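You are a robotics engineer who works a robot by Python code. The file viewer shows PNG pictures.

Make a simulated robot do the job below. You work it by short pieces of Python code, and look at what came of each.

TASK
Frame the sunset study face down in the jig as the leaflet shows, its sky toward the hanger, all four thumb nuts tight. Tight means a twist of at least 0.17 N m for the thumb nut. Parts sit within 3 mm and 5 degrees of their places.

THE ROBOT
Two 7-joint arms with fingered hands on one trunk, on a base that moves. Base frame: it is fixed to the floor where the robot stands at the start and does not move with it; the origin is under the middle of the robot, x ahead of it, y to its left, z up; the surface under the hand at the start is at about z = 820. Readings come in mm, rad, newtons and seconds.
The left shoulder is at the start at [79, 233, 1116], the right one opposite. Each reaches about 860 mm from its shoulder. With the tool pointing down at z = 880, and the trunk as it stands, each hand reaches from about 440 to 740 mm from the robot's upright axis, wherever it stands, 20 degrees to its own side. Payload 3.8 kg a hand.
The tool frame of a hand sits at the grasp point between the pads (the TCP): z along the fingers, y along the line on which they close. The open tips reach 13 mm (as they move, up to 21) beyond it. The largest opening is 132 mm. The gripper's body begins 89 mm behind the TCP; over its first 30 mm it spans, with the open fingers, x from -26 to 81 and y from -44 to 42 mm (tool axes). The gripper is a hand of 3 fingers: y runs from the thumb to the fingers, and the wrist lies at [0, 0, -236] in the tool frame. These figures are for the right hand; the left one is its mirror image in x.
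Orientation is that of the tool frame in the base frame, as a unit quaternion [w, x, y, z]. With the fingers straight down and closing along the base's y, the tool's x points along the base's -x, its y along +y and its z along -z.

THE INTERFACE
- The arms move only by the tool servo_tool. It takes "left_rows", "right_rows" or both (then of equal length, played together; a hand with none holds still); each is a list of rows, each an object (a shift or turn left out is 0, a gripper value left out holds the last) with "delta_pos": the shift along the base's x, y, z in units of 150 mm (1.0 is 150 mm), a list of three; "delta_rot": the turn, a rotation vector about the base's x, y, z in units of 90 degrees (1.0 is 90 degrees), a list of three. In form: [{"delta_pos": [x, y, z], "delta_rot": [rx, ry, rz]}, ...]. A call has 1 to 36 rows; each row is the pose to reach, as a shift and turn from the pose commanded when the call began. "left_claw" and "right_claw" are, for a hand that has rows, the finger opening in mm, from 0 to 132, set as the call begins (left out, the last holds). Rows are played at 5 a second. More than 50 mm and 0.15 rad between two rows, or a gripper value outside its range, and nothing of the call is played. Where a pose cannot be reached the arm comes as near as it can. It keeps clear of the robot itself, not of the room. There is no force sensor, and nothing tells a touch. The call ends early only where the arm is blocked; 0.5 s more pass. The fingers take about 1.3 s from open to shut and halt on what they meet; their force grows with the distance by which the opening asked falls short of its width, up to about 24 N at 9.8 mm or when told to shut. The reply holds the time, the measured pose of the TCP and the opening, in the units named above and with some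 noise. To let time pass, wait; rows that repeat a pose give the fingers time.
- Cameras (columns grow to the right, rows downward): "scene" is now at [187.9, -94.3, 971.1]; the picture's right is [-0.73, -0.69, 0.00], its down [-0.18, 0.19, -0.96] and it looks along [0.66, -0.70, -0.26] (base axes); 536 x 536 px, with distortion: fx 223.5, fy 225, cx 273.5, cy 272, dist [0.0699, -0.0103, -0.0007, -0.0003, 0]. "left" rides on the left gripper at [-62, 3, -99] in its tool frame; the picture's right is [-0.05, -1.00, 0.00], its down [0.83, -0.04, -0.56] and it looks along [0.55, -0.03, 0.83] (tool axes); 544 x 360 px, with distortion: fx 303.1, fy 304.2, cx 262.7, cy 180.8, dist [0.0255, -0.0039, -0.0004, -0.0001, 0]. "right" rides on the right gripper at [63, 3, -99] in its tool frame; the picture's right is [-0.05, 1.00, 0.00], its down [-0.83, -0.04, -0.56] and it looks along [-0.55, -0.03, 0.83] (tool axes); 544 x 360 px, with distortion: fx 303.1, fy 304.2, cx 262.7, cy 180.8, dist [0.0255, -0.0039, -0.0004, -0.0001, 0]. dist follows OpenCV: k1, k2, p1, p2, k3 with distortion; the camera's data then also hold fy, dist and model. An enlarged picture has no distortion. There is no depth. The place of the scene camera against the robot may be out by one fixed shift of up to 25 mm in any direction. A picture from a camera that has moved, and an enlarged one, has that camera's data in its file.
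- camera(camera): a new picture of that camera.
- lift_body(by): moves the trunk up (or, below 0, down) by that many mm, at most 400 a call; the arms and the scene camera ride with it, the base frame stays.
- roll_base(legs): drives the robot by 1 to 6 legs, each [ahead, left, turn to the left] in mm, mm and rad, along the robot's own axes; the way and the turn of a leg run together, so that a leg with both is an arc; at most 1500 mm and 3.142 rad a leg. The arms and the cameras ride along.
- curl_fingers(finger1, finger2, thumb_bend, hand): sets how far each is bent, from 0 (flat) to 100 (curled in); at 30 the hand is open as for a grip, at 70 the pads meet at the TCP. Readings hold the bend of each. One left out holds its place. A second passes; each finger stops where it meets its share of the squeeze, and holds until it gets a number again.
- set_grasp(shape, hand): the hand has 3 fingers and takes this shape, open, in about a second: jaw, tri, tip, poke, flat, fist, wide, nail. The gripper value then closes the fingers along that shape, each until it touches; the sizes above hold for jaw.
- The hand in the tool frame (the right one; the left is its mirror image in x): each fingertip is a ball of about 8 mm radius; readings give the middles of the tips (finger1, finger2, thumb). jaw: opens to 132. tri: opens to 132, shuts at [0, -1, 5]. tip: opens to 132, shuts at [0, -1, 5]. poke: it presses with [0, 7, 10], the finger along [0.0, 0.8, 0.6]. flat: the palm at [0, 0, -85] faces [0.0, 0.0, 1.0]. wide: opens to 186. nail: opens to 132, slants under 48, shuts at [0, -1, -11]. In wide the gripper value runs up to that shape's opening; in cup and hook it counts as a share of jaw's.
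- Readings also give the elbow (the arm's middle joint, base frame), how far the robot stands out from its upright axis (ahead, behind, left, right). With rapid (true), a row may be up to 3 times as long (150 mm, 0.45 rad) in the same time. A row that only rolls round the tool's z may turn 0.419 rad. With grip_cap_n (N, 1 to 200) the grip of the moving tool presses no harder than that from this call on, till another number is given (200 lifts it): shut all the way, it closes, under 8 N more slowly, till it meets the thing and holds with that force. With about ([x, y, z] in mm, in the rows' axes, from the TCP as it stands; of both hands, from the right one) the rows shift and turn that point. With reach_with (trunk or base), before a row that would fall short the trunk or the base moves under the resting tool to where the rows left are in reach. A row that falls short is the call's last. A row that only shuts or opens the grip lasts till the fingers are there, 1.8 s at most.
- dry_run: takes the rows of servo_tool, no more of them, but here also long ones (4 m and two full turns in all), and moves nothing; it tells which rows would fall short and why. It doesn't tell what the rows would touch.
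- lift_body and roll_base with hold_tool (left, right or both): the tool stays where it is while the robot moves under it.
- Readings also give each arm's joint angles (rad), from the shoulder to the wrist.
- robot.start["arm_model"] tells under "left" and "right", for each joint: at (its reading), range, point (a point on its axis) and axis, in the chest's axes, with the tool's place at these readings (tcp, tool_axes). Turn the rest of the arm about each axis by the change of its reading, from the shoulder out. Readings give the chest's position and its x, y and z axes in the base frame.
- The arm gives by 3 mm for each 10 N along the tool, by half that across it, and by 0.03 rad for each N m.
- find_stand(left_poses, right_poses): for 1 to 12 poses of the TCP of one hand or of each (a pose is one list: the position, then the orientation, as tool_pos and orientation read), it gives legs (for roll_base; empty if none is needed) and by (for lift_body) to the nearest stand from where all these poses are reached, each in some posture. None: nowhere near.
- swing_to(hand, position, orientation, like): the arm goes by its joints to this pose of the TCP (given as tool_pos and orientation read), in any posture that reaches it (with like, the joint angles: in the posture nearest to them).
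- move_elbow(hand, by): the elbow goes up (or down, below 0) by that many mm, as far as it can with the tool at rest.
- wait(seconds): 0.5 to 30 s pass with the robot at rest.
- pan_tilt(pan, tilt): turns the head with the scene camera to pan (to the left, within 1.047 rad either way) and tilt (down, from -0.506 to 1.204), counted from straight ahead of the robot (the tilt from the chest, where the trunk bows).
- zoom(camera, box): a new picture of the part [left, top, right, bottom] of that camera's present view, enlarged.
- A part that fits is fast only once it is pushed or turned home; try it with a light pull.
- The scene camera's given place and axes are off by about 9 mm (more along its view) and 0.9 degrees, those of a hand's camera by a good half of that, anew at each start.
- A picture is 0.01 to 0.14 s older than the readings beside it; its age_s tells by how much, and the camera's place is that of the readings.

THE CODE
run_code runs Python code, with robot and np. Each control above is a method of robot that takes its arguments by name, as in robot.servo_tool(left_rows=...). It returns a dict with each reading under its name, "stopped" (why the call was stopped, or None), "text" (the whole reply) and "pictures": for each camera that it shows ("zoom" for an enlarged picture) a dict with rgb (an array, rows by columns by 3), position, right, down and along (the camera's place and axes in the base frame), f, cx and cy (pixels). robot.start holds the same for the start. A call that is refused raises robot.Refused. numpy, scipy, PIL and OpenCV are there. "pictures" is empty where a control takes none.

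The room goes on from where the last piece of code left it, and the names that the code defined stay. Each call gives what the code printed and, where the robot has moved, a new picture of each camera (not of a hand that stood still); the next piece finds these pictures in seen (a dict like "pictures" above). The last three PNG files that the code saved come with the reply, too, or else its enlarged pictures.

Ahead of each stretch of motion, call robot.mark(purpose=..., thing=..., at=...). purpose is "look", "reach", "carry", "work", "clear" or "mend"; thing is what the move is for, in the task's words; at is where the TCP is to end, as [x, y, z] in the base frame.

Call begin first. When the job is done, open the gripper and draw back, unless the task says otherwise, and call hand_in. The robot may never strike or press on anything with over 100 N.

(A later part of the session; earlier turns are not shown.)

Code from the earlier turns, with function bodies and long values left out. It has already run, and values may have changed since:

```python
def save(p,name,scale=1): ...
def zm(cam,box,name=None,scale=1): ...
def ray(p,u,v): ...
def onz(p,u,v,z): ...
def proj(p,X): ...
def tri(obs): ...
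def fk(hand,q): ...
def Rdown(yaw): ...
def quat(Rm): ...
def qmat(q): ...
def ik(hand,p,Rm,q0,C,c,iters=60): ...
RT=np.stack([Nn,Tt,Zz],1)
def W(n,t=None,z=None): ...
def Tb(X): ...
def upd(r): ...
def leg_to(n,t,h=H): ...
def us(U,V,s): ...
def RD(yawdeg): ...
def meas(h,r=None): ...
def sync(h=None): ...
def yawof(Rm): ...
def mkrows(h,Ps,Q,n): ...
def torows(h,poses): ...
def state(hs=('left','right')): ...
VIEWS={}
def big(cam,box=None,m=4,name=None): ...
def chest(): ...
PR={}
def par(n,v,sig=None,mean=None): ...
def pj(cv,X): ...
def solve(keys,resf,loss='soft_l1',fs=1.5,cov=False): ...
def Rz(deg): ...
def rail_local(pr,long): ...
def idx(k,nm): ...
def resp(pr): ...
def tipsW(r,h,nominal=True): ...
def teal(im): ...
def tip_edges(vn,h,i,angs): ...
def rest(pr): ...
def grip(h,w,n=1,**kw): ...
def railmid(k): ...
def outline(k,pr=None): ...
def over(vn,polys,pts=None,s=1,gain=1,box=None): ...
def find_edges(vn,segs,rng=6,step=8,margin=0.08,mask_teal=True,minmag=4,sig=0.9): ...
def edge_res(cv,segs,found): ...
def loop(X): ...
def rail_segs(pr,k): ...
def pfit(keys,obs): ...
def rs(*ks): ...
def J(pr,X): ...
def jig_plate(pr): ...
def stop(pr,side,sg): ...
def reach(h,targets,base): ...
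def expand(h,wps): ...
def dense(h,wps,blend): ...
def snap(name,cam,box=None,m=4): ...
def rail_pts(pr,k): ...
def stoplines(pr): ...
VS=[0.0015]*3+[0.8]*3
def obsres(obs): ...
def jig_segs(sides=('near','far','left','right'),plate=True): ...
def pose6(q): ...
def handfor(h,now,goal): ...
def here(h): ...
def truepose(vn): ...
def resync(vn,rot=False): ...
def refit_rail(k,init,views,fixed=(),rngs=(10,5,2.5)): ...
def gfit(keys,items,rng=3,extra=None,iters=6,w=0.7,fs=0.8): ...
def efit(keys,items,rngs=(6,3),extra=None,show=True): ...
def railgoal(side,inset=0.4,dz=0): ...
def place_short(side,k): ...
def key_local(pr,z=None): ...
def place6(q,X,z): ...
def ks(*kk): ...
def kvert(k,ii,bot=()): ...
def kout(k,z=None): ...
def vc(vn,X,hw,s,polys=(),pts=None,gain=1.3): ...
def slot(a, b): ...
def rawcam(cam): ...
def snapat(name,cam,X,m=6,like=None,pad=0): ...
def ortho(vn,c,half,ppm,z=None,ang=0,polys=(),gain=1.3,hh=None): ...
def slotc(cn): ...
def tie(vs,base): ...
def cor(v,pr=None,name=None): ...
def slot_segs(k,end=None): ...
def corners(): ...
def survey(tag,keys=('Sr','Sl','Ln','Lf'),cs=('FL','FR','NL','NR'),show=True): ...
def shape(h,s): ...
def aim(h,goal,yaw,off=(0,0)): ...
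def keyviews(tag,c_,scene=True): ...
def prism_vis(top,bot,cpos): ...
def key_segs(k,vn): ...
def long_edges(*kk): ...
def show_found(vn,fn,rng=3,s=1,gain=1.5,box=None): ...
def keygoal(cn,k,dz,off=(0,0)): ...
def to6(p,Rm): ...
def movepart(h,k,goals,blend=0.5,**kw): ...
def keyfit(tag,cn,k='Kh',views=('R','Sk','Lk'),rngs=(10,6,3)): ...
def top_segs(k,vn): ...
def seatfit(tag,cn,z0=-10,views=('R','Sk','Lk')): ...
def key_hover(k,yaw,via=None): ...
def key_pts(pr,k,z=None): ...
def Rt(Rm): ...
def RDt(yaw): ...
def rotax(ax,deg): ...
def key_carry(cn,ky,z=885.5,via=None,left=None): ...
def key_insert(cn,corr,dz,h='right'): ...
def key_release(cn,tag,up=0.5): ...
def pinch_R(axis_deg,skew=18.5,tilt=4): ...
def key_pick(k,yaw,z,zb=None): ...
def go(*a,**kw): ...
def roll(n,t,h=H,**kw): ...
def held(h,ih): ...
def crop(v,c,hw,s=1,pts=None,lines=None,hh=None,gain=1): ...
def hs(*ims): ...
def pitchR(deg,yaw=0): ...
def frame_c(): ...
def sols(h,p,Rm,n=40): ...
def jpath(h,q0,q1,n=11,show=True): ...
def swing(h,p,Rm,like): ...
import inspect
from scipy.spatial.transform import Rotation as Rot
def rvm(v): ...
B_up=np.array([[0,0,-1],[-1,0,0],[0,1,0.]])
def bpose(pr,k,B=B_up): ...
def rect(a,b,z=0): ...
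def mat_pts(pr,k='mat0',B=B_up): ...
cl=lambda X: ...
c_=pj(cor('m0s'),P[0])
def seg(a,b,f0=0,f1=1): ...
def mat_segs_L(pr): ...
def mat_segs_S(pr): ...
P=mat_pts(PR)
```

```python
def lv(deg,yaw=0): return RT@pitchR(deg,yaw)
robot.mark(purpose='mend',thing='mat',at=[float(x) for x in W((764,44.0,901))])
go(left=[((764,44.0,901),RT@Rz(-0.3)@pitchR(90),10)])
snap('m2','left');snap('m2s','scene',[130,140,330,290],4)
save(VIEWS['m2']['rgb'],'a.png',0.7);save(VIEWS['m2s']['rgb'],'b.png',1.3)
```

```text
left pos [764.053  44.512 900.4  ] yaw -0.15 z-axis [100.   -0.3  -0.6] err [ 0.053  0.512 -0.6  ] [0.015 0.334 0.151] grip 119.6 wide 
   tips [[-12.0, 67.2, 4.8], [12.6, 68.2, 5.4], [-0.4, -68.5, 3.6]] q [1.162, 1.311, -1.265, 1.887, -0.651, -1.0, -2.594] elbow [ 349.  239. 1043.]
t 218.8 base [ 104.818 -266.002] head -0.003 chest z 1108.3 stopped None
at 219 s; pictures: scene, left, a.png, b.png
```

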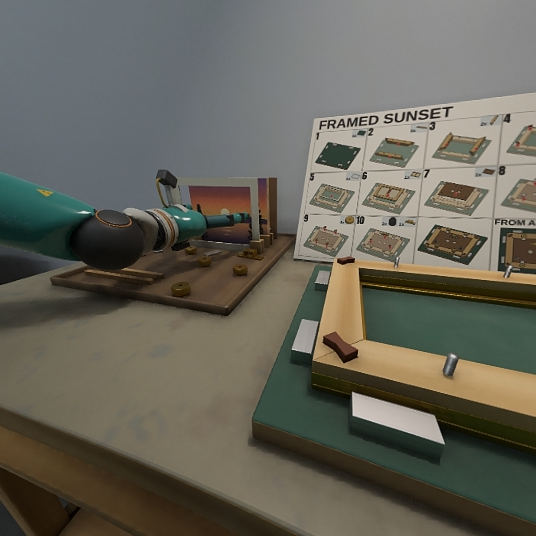

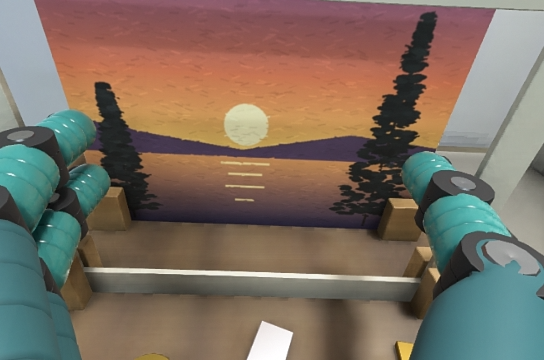

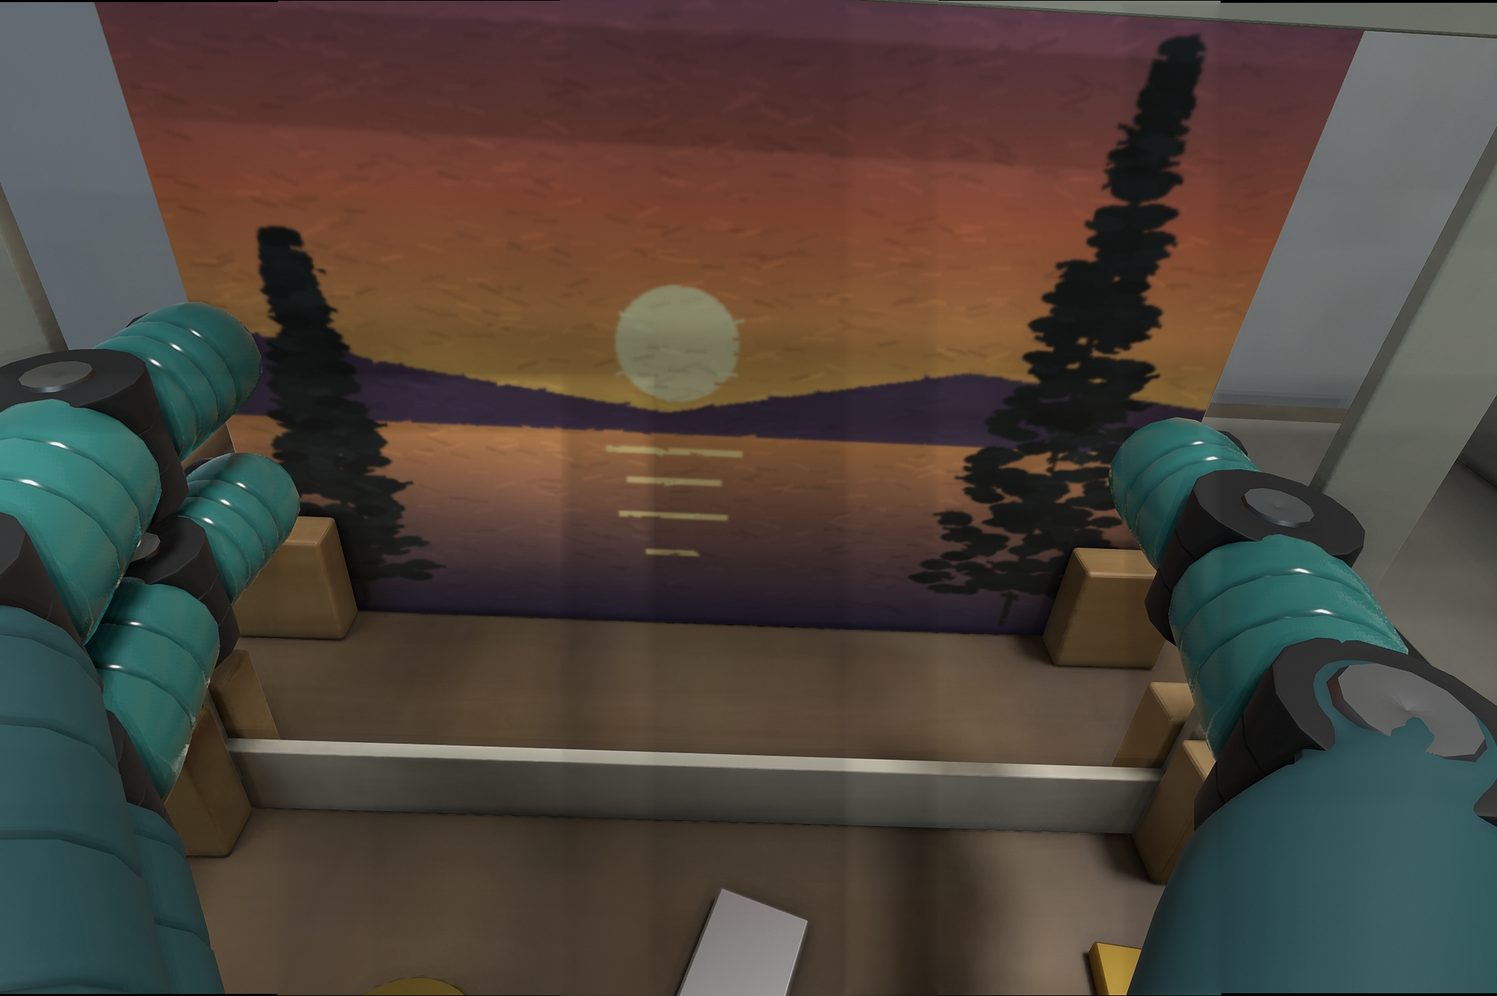

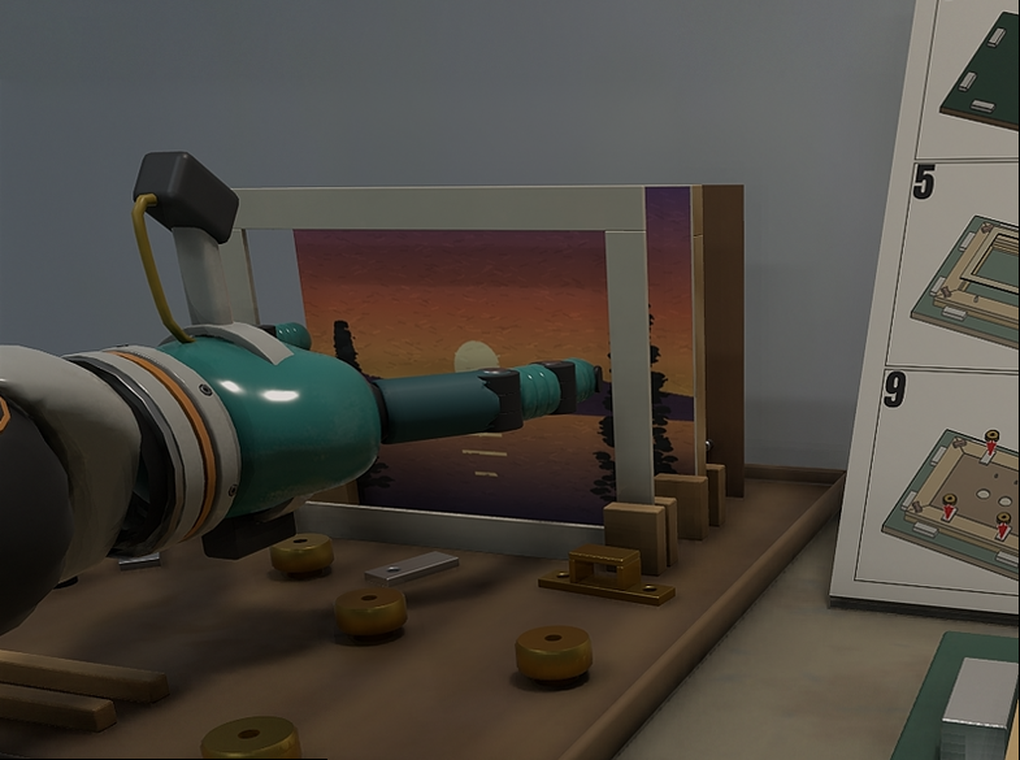

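```python
def mat_segs_H(k='mat0',B=B_up):
    def f(pr):
        O,I,Ob,Ib=mat_pts(pr,k,B)
        return [seg(Ib[3],Ib[2],0.6,0.9),seg(Ib[0],Ib[1],0.08,0.92),seg(I[0],I[1],0.08,0.92),seg(O[0],O[1],0.16,0.84),seg(Ib[0],Ib[3],0.6,0.8),seg(Ib[1],Ib[2],0.56,0.85),seg(O[1],O[2],0.5,0.66)]
    return f
efit(['mat0','matd','v_m0','v_m0s','v_m2','v_m2s'],[('m0',mat_segs_L),('m0s',mat_segs_S),('m2',mat_segs_H()),('m2s',mat_segs_S)],rngs=(10,5,3))
p,Rm=truepose('m2');print(p,Rm)
c,R=bpose(PR,'mat0');print('mat in hand',Rm.T@(c-p),(Rm.T@R).round(4))
P=mat_pts(PR)
save(over('m2',[cl(x) for x in P],s=0.7),'a.png')
```

```text
[('m0', 219, 0.19), ('m0s', 144, 0.05), ('m2', 49, 0.01), ('m2s', 131, 0.23)]
mat0 [765.608  42.386 900.613  -0.018  -0.028  -0.272] +- [0.76  0.556 0.54  0.062 0.122 0.089]
matd [100.126  75.097  84.137  59.129   2.228] +- [0.208 0.154 0.178 0.129 0.194]
[763.662  44.625 900.139] [[-0.006  0.003  1.   ]
 [ 0.001  1.    -0.003]
 [-1.     0.001 -0.006]]
mat in hand [-0.488 -2.234  1.949] [[-0.001 -1.     0.007]
 [-1.     0.001  0.002]
 [-0.002 -0.007 -1.   ]]
at 219 s; pictures: a.png
```

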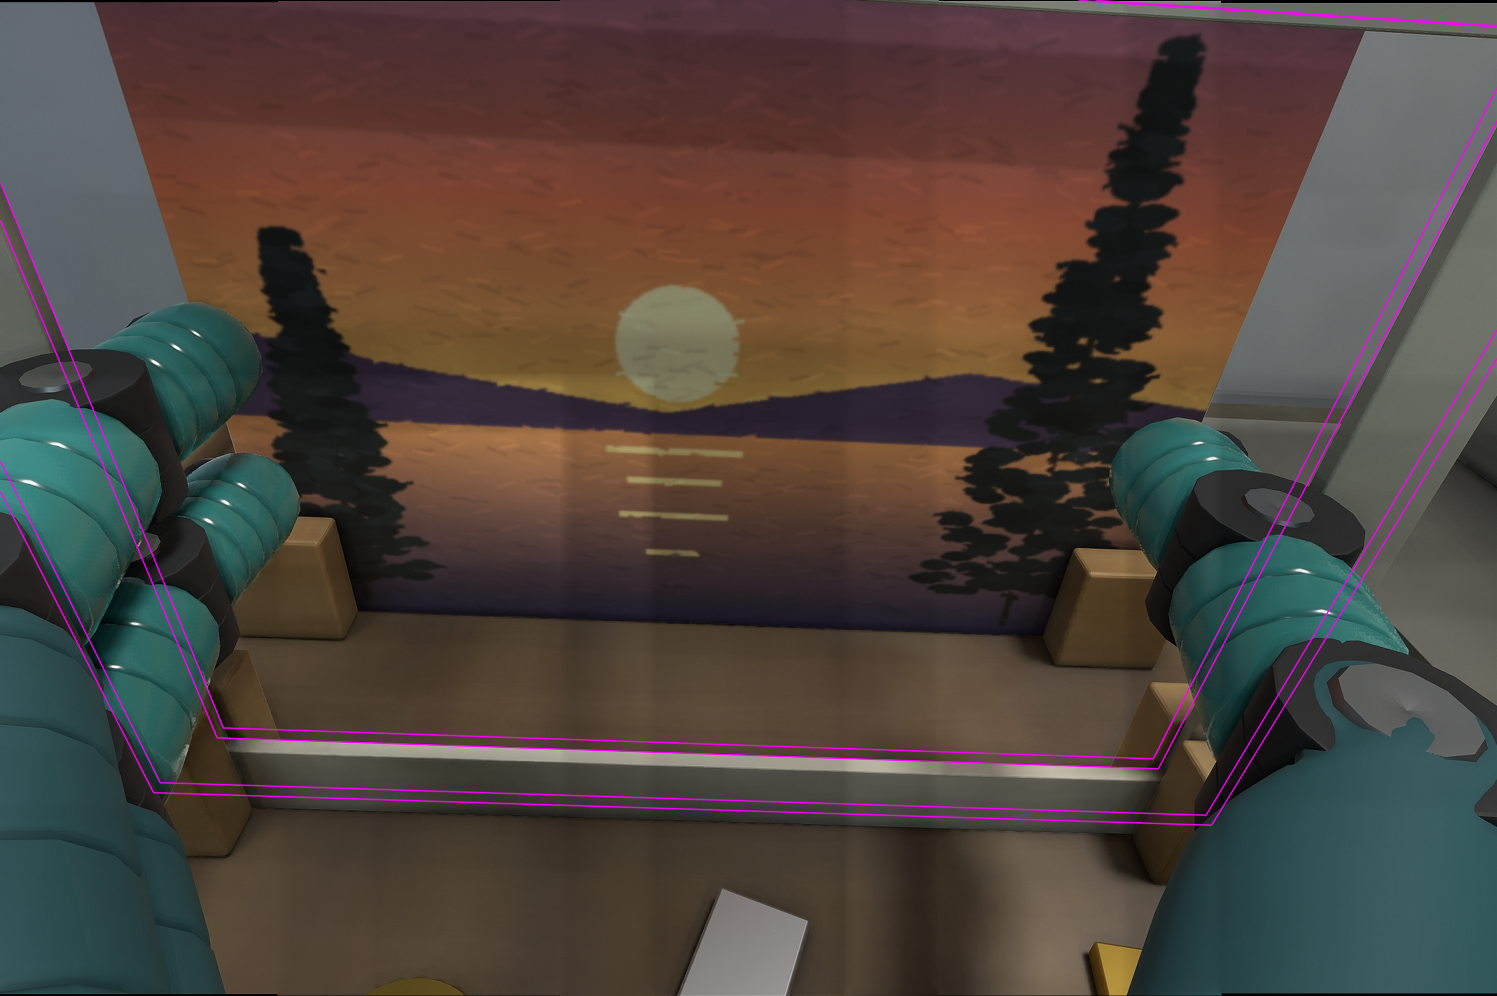

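```python
par('matd',[100,75,84,59,3.0],[0.1,0.1,0.1,0.1,0.1])
def linefit(keys,obs,extra=None):
    """obs: (view, segfn->(A,B), pixel list)"""
    def res(pr):
        return np.concatenate([edge_res(cor(vn,pr),[fn(pr)],[(0,np.array(px,float))]) for vn,fn,px in obs])
    solve(keys,res,loss=None);print([(k,PR[k]) for k in keys],'res',res(PR).round(1))
k=1/0.7
M=lambda i,a,b:(lambda pr:(mat_pts(pr)[i][a],mat_pts(pr)[i][b]))
linefit(['v_m2'],[('m2',M(3,0,1),np.array([(300,741),(1100,766)])*k),('m2',M(0,0,1),np.array([(300,809),(1100,832)])*k),('m2',M(3,2,3),np.array([(1000,8),(1480,37)])*k),('m2',M(3,1,2),np.array([(1490,108),(1325,460)])*k),('m2',M(3,0,3),np.array([(5,195),(60,333)])*k)])
def mat_segs_H(k='mat0',B=B_up):
    def f(pr):
        O,I,Ob,Ib=mat_pts(pr,k,B)
        return [seg(Ib[3],Ib[2],0.6,0.9),seg(Ib[0],Ib[1],0.08,0.92),seg(O[0],O[1],0.16,0.84),seg(Ib[0],Ib[3],0.6,0.8),seg(Ib[1],Ib[2],0.56,0.85)]
    return f
efit(['mat0','v_m0','v_m0s','v_m2','v_m2s'],[('m0',mat_segs_L),('m0s',mat_segs_S),('m2',mat_segs_H()),('m2s',mat_segs_S)],rngs=(6,4))
p,Rm=truepose('m2');print(p,Rm,PR['v_m2'],PR['v_m0'])
c,R=bpose(PR,'mat0');print('mat in hand',Rm.T@(c-p),(Rm.T@R).round(4))
P=mat_pts(PR)
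save(over('m2',[cl(x) for x in P],s=0.7),'a.png')
```

```text
[('v_m2', array([ 0.003, -0.003,  0.004, -0.298, -1.255,  0.654]))] res [ 0.6  0.9 -2.7 -2.5  0.6 -1.7 -7.8 11.6  0.4 -1.8]
[('m0', 220, 0.49), ('m0s', 145, 0.23), ('m2', 114, 0.24), ('m2s', 136, 0.18)]
mat0 [764.023  41.836 900.436  -0.074  -0.044  -0.399] +- [0.457 0.46  0.449 0.056 0.069 0.084]
[764.39   45.053 900.792] [[-0.006  0.003  1.   ]
 [ 0.002  1.    -0.003]
 [-1.     0.002 -0.006]] [ 0.    -0.001  0.002 -0.449 -0.498  0.045] [-0.001  0.    -0.     0.553  1.169  0.25 ]
mat in hand [ 0.352 -3.219 -0.355] [[-0.003 -1.     0.006]
 [-1.     0.003  0.004]
 [-0.004 -0.006 -1.   ]]
at 219 s; pictures: a.png
```

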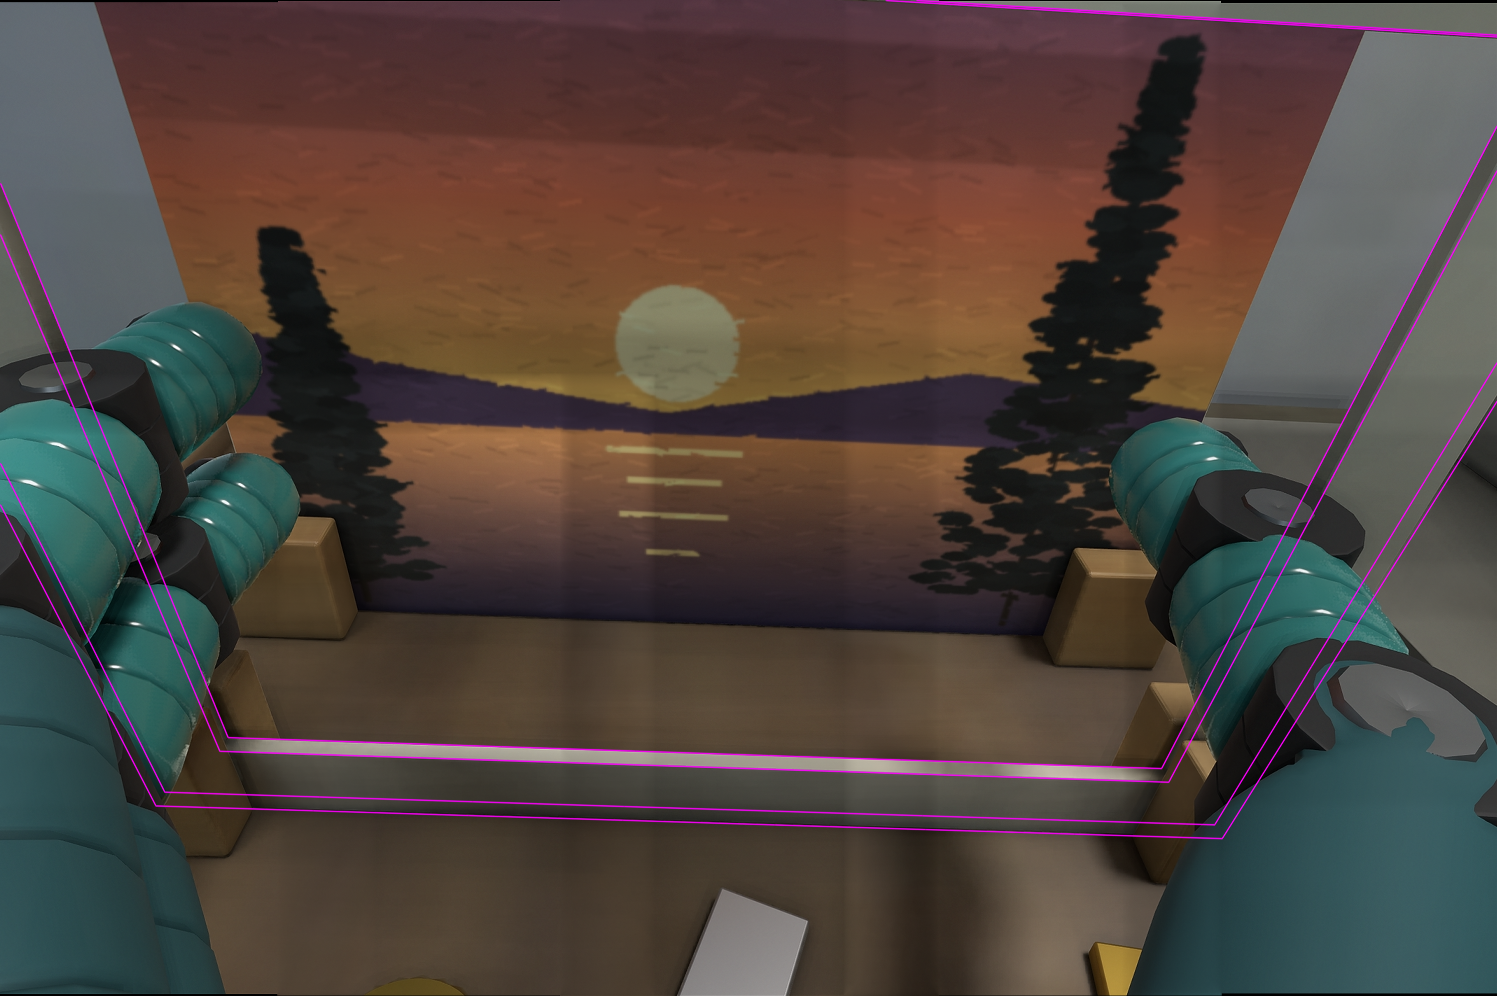

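```python
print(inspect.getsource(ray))
cv=cor('m2');p,Rm=truepose('m2')
def inhand(px,x):
    d=ray(cv,px); d=d[1] if isinstance(d,tuple) else d
    o=Rm.T@(cv['position']-p);d=Rm.T@d
    return o+d*(x-o[0])/d[0]
for nm,px,xs in [('thumb DIP',(1278,507),(-9,-10,-11)),('thumb PIP',(1410,710),(-10,-11,-12)),('f1 DIP',(56,376),(-21,-22,-23)),('thumb tip',(1175,478),(0,)),('f1 tip',(195,368),(-12,)),('th nail',(1240,442),(0,-4,-6)),('th DIP outer',(1364,530),(-9,))]:
    print(nm,[inhand(np.array(px)*k,x).round(1) for x in xs])
save(hs(crop(VIEWS['m2'],(1240*k,500*k),230,1.5),crop(VIEWS['m2'],(140*k,420*k),230,1.5)),'a.png')
```

```text
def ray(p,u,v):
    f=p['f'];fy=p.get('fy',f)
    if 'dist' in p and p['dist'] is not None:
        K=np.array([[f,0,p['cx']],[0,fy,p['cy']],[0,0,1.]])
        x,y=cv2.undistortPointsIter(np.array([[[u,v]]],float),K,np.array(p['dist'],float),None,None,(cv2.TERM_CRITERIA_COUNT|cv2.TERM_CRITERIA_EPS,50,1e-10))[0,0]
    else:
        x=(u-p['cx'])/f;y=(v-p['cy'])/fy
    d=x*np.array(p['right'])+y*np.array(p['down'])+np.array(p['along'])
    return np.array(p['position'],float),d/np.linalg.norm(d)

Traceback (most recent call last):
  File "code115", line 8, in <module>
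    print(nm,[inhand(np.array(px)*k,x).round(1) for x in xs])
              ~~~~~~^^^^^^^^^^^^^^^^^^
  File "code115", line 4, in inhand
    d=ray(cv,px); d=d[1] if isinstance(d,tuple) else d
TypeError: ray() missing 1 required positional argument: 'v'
at 219 s; pictures: none, as the robot has not moved
```

```python
def inhand(px,x,vn='m2'):
    cv=cor(vn);p,Rm=truepose(vn)
    d=ray(cv,*px)[1]
    o=Rm.T@(cv['position']-p);d=Rm.T@d
    return o+d*(x-o[0])/d[0]
for nm,px,xs in [('thumb DIP',(1278,507),(-9,-10,-11)),('thumb PIP',(1410,710),(-10,-11,-12)),('f1 DIP',(56,376),(-21,-22,-23)),('thumb tip',(1175,478),(0,)),('f1 tip',(195,368),(-12,)),('th nail',(1240,442),(0,-4,-6)),('th DIP outer',(1364,530),(-9,))]:
    print(nm,[inhand(np.array(px)*k,x).round(1) for x in xs])
save(hs(crop(VIEWS['m2'],(1240*k,500*k),230,1.5),crop(VIEWS['m2'],(140*k,420*k),230,1.5)),'a.png')
```

```text
thumb DIP [array([ -9. , -71.1, -13.6]), array([-10. , -69.8, -15.2]), array([-11. , -68.5, -16.8])]
thumb PIP [array([-10. , -63.6, -47.4]), array([-11. , -62.4, -48.3]), array([-12. , -61.2, -49.3])]
f1 DIP [array([-21. ,  67.2, -17.2]), array([-22. ,  65.6, -19.1]), array([-23. ,  64.1, -21.1])]
thumb tip [array([  0. , -71. ,   7.2])]
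f1 tip [array([-12. ,  66.3,   4.2])]
th nail [array([  0. , -87.2,  19.4]), array([ -4. , -81.7,  11.9]), array([ -6. , -79. ,   8.2])]
th DIP outer [array([ -9. , -79.1, -17.9])]
at 219 s; pictures: a.png
```

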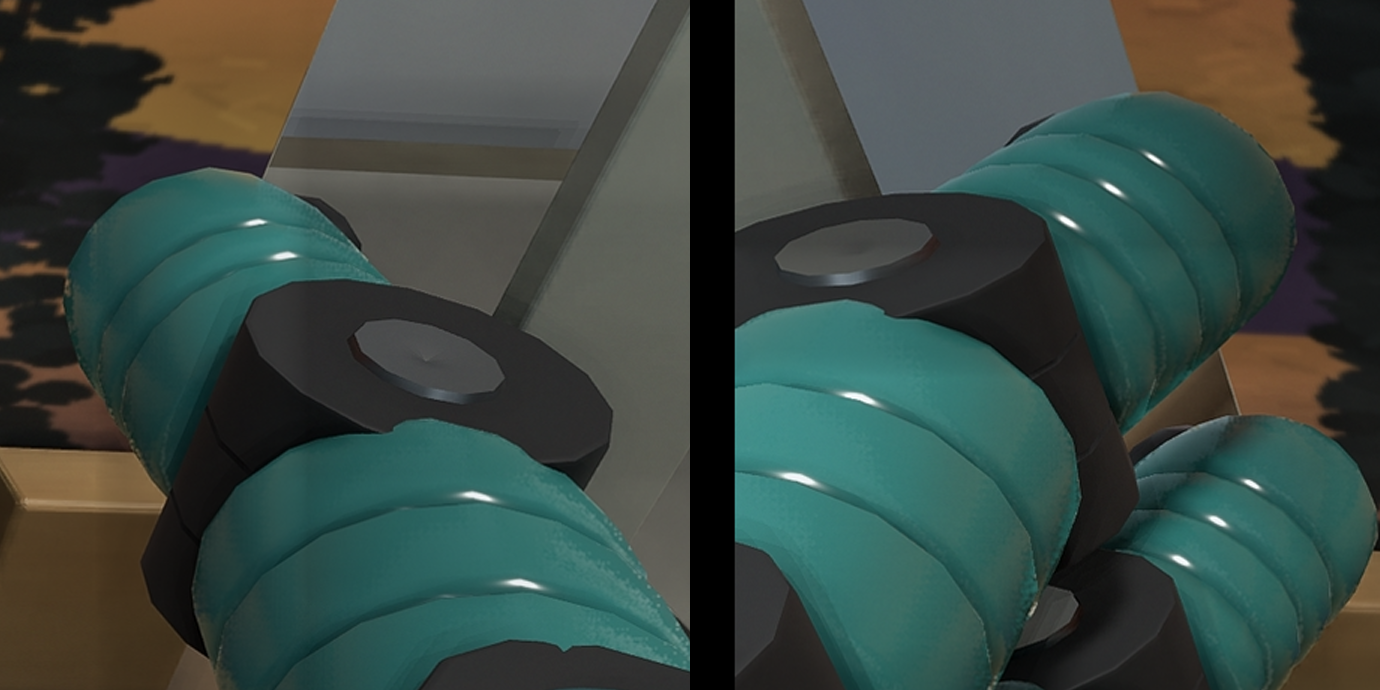

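```python
robot.mark(purpose='reach',thing='mat',at=[float(x) for x in W((763.6,42.4,901))])
go(left=[((763.6,42.4,901),None,1.0)],lc=141,hold=3)
snap('m3','left');snap('m3s','scene',[130,140,330,290],4)
save(VIEWS['m3']['rgb'],'a.png',0.7);save(VIEWS['m3s']['rgb'],'b.png',1.3)
```

```text
left pos [765.599  42.671 901.9  ] yaw -0.24 z-axis [100.   -0.4   0.4] err [1.999 0.271 0.9  ] [ 0.207 -0.206  0.055] grip 133.2 wide 
   tips [[-12.2, 79.3, 3.3], [12.0, 79.4, 2.8], [0.1, -73.2, 3.3]] q [1.159, 1.306, -1.265, 1.887, -0.663, -1.007, -2.594] elbow [ 346.  241. 1044.]
t 226.3 base [ 104.818 -266.002] head -0.003 chest z 1108.3 stopped None
at 228 s; pictures: scene, left, a.png, b.png
```

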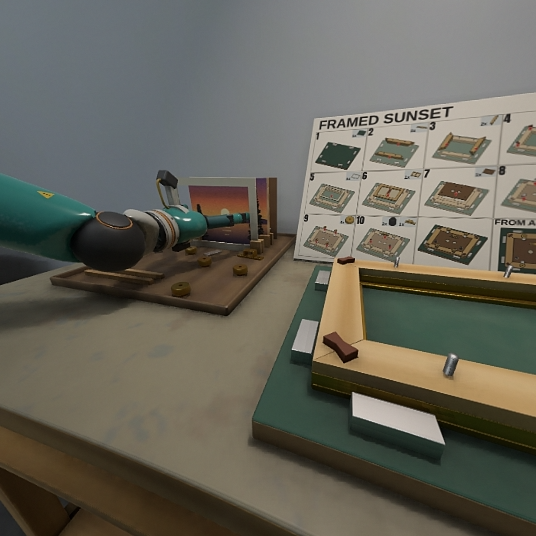

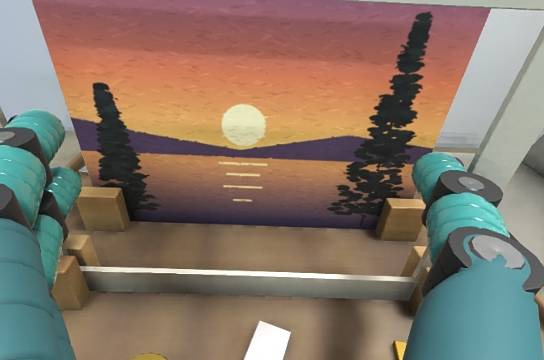

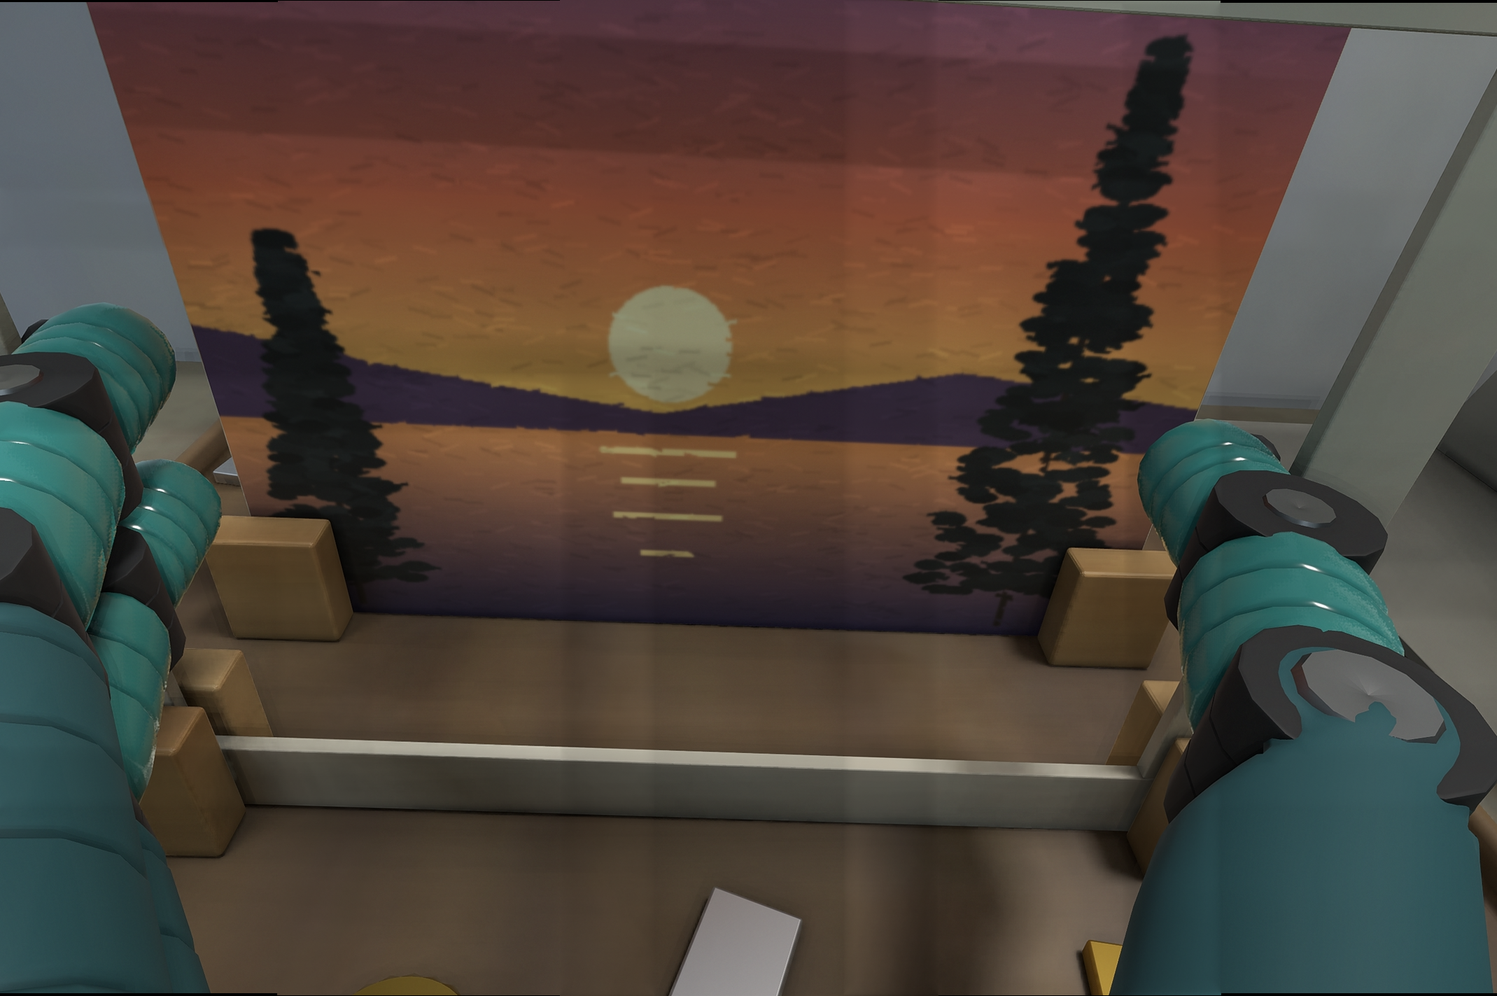

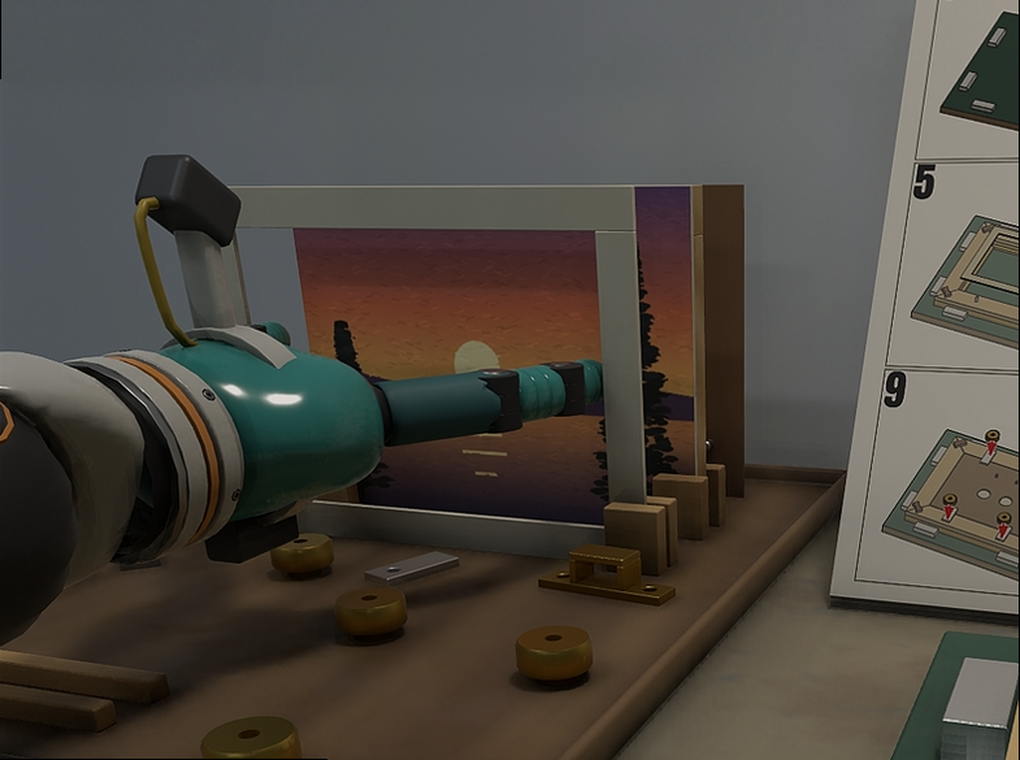

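```python
robot.mark(purpose='carry',thing='mat',at=[float(x) for x in W((763.6,42.4,937))])
go(left=[((763.6,42.4,909),None,4),((763.6,42.4,937),None,8)])
snap('m4','left');snap('m4s','scene',[130,120,330,270],4)
save(VIEWS['m4']['rgb'],'a.png',0.7);save(VIEWS['m4s']['rgb'],'b.png',1.3)
```

```text
left pos [764.128  42.805 938.2  ] yaw -0.24 z-axis [100.   -0.4   0.4] err [0.528 0.405 1.2  ] [ 0.207 -0.206  0.055] grip 133.4 wide 
   tips [[-12.2, 79.3, 3.3], [12.0, 79.4, 2.8], [0.1, -73.2, 3.3]] q [1.203, 1.368, -1.239, 1.962, -0.571, -0.998, -2.651] elbow [ 346.  246. 1061.]
t 230.3 base [ 104.818 -266.002] head -0.003 chest z 1108.3 stopped None
at 232 s; pictures: scene, left, a.png, b.png
```

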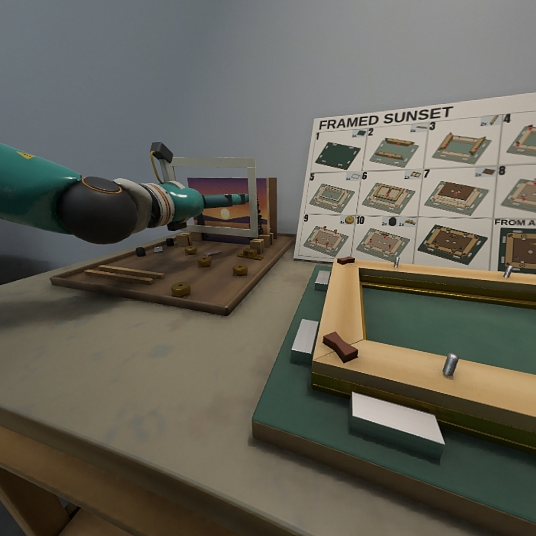

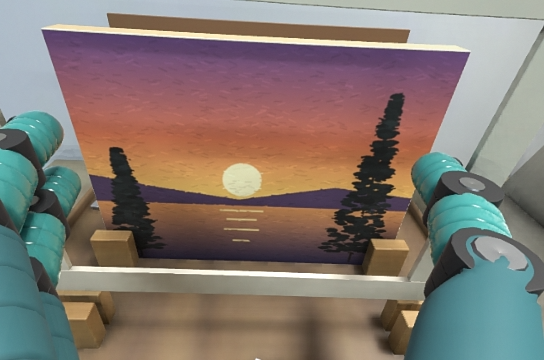

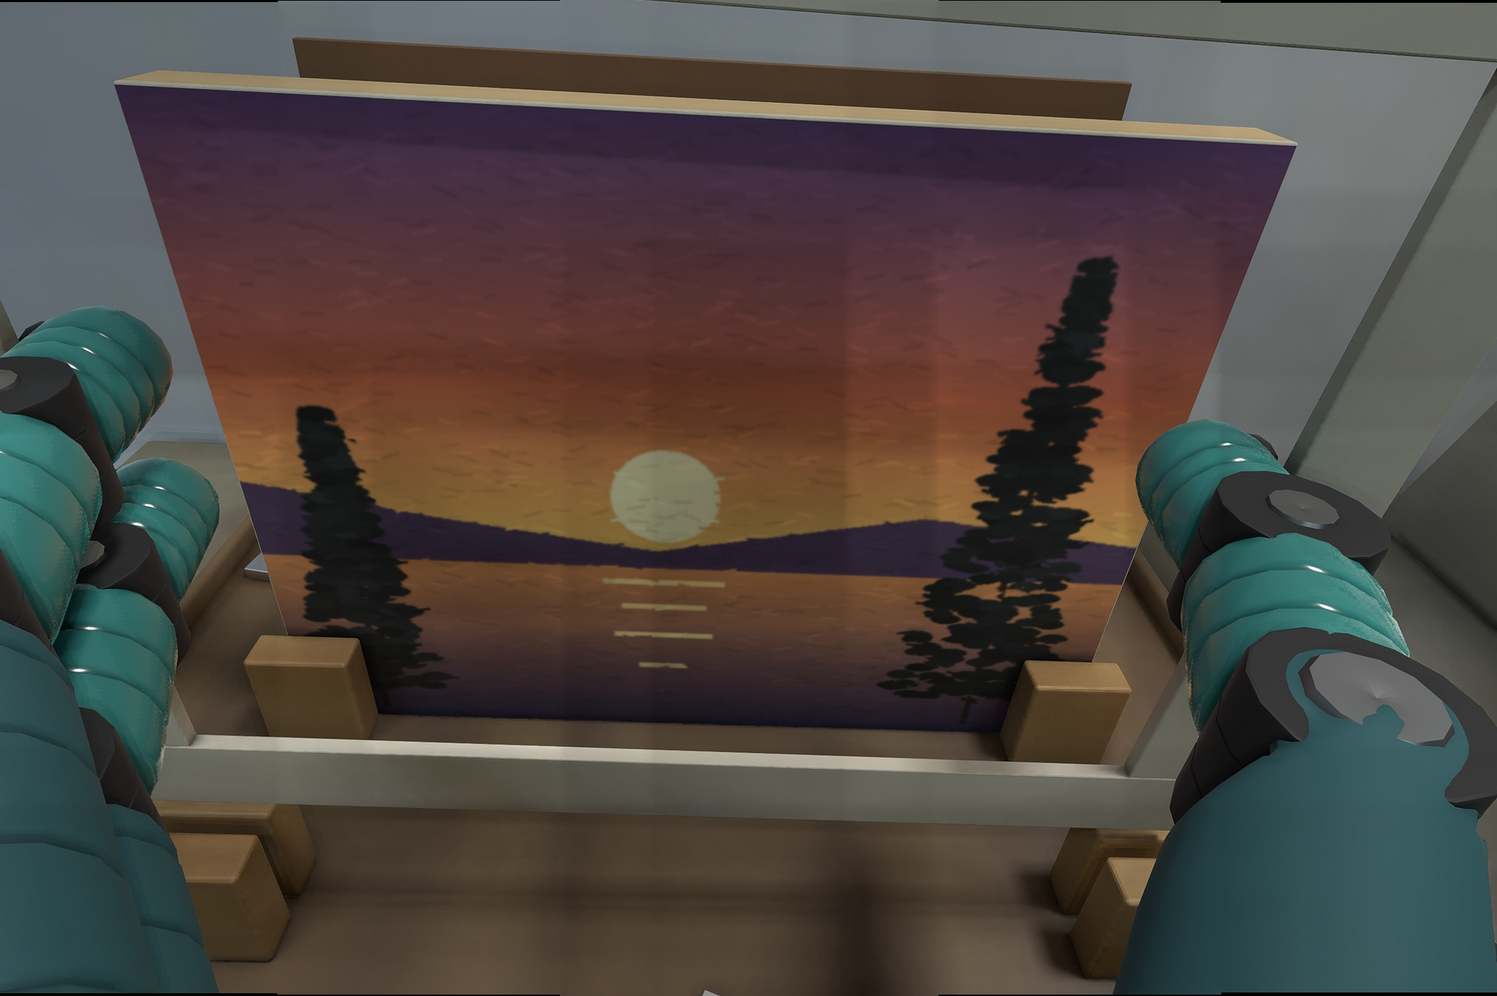

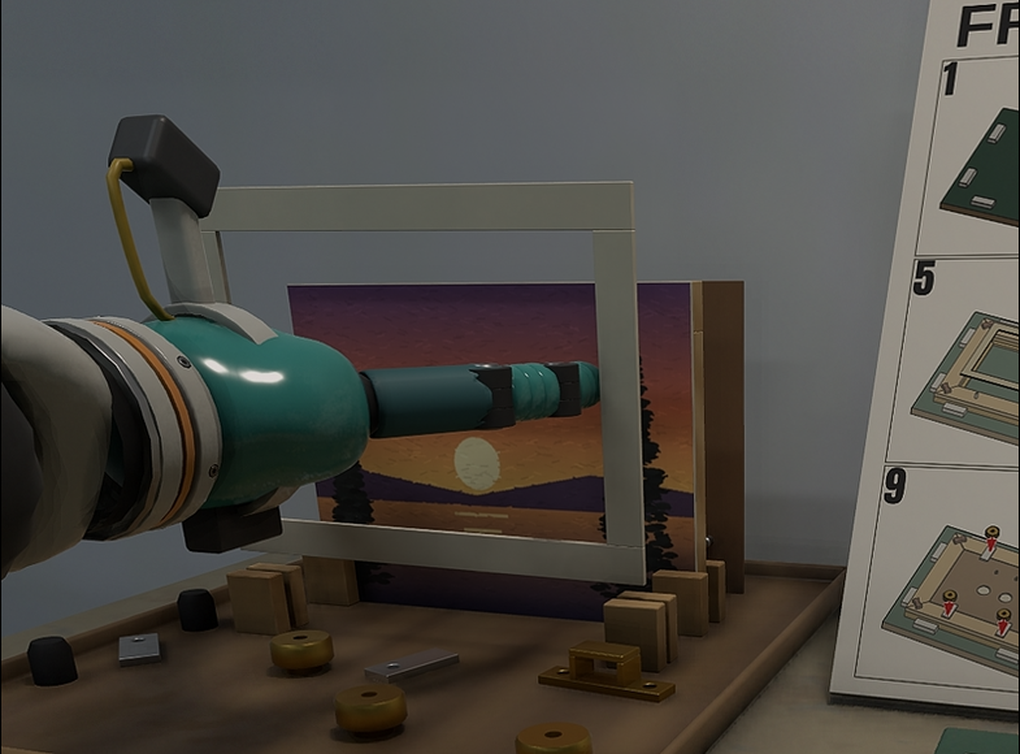

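```python
k=1/0.7
par('can0',[819,41.5,900.3,0,0,-0.3],[3,3,1.5,0.3,1,2]);par('cand',[100,75,13],[0.2,0.2,1])
par('bak0',[891,41.5,900.3,0,0,-0.3],[3,3,1.5,0.3,1,2]);par('bakd',[100,75,3],[0.2,0.2,0.3])
def box_pts(pr,k,kd,B=B_up):
    c,R=bpose(pr,k,B);d=pr[kd]
    return [X@R.T+c for X in (rect(d[0],d[1]),rect(d[0],d[1],-d[2]))]
def can_L(f0=0.25,top=True):
    def f(pr):
        O,Ob=box_pts(pr,'can0','cand');A,Ab=box_pts(pr,'bak0','bakd')
        s=[seg(O[0],O[3],f0,0.98),seg(O[1],O[2],0.6,0.98),seg(O[0],O[1],0.15,0.85)]
        if top: s+=[seg(O[3],O[2]),seg(Ob[3],Ob[2]),seg(Ab[3],Ab[2]),seg(A[0],A[3],0.93,1),seg(A[1],A[2],0.93,1)]
        return s
    return f
def can_S(pr):
    O,Ob=box_pts(pr,'can0','cand');A,Ab=box_pts(pr,'bak0','bakd')
    return [seg(O[3],O[2],0,0.7),seg(O[1],O[2],0.2,1),seg(Ob[1],Ob[2],0.2,1),seg(Ab[1],Ab[2],0.05,1),seg(O[0],O[3],0.85,1)]
save(over('m4',[cl(x) for x in box_pts(PR,'can0','cand')+box_pts(PR,'bak0','bakd')],s=0.7),'a.png')
save(over('m4s',[cl(x) for x in box_pts(PR,'can0','cand')+box_pts(PR,'bak0','bakd')],s=1.6,box=[180,100,640,520]),'b.png')
```

```text
at 232 s; pictures: a.png, b.png
```

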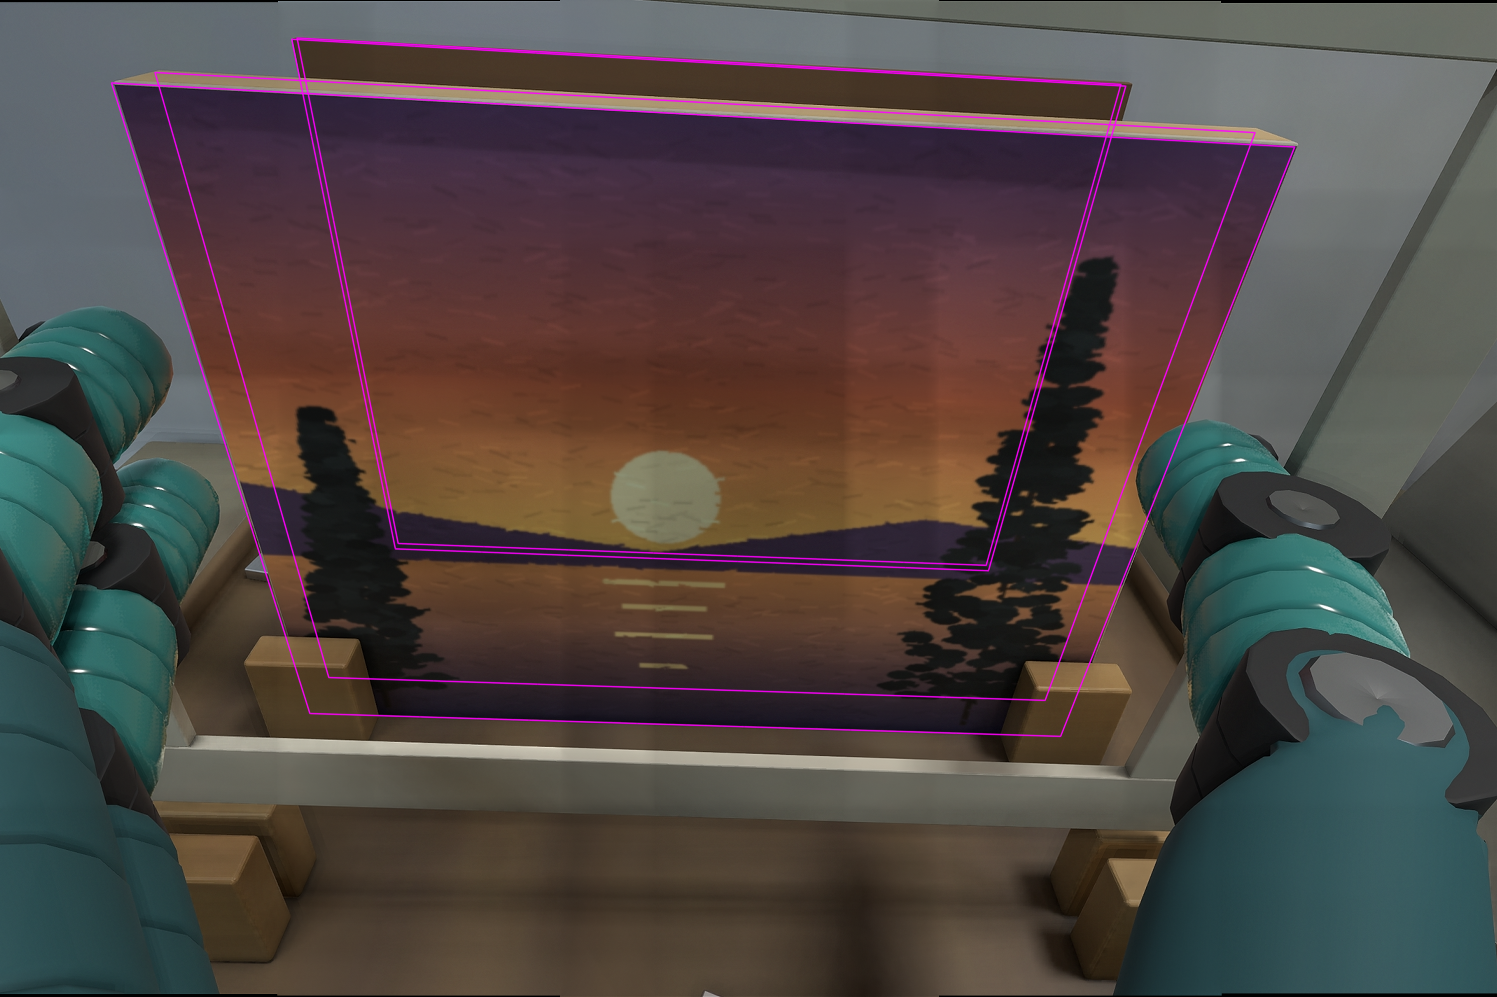

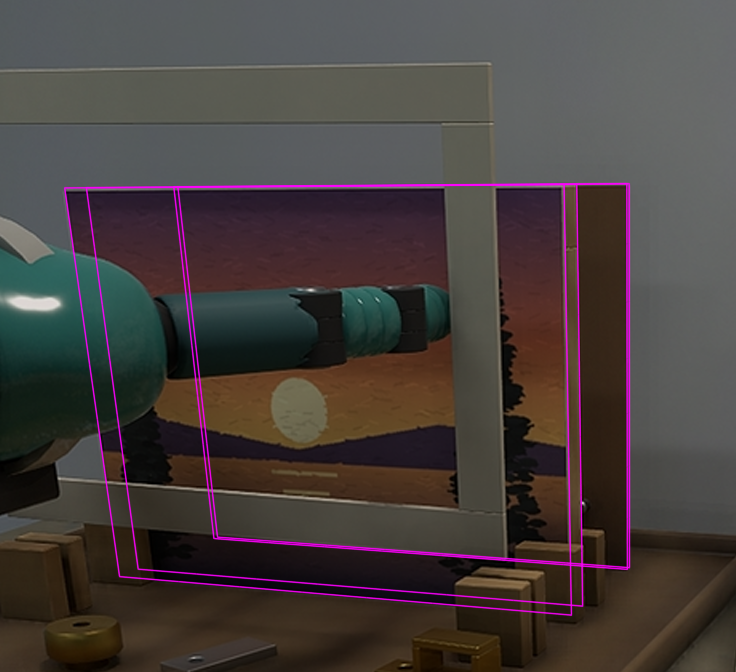

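```python
efit(['can0','cand','bak0','v_m4','v_m4s'],[('m4',can_L()),('m4s',can_S)],rngs=(8,4,3))
par('mat1',[764,45,937,0,-2,-0.3],[5,5,5,3,5,3])
M=lambda i,a,b,kk='mat1':(lambda pr:(mat_pts(pr,kk)[i][a],mat_pts(pr,kk)[i][b]))
ks=1/1.3
linefit(['mat1'],[('m4',M(3,0,1),np.array([(300,738),(1100,765)])*k),('m4',M(0,0,1),np.array([(300,804),(1100,826)])*k),('m4',M(3,2,3),np.array([(800,12),(1480,61)])*k),('m4',M(3,1,2),np.array([(1480,95),(1290,460)])*k),
 ('m4s',M(0,2,3),np.array([(300,187),(620,182)])*ks),('m4s',M(2,1,2),np.array([(634,200),(645,570)])*ks),('m4s',M(0,0,1),np.array([(400,564),(630,583)])*ks)])
def mat_H(kk):
    def f(pr):
        O,I,Ob,Ib=mat_pts(pr,kk)
        return [seg(Ib[3],Ib[2],0.55,0.98),seg(Ib[0],Ib[1],0.03,0.95),seg(O[0],O[1],0.1,0.9),seg(Ib[1],Ib[2],0.56,0.95),seg(Ib[1],Ib[2],0.01,0.12)]
    return f
def mat_S(kk):
    def f(pr):
        O,I,Ob,Ib=mat_pts(pr,kk)
        return [seg(Ob[1],Ob[2],0.02,1),seg(I[3],I[2],0.15,1),seg(Ib[0],Ib[1],0.2,0.98),seg(I[1],I[2],0.02,1),seg(O[2],O[3],0,0.85),seg(O[0],O[1],0.3,1)]
    return f
efit(['mat1'],[('m4',mat_H('mat1')),('m4s',mat_S('mat1'))],rngs=(6,3))
p,Rm=truepose('m4');print(p)
c,R=bpose(PR,'mat1');print('mat in hand',Rm.T@(c-p),(Rm.T@R).round(4))
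MATH=(Rm.T@(c-p),Rm.T@R)
save(over('m4',[cl(x) for x in mat_pts(PR,'mat1')],s=0.7),'a.png')
```

```text
[('m4', 158, 0.24), ('m4s', 110, 0.03)]
can0 [819.21   41.767 900.046  -0.083  -0.152  -0.43 ] +- [0.75  0.659 0.585 0.077 0.131 0.132]
cand [99.77  74.98  16.317] +- [0.152 0.139 0.327]
bak0 [891.805  41.877 900.247  -0.045   0.154  -0.045] +- [1.058 0.697 0.6   0.09  0.661 0.398]
[('mat1', array([763.225,  44.271, 935.048,   0.654,  -1.822,  -0.037]))] res [ 1.7  2.9 -1.6 -3.6  0.7 -0.9 -1.7  2.7  0.6 -0.2 -0.5 -1.8 -0.5 -1.1]
[('m4', 107, 0.25), ('m4s', 148, 0.48)]
mat1 [762.862  44.656 935.217   0.799  -1.982   0.062] +- [0.07  0.073 0.032 0.038 0.054 0.048]
[764.574  43.428 937.869]
mat in hand [ 2.651  1.208 -1.727] [[ 0.01  -1.     0.031]
 [-1.    -0.01  -0.005]
 [ 0.006 -0.031 -1.   ]]
at 232 s; pictures: a.png
```

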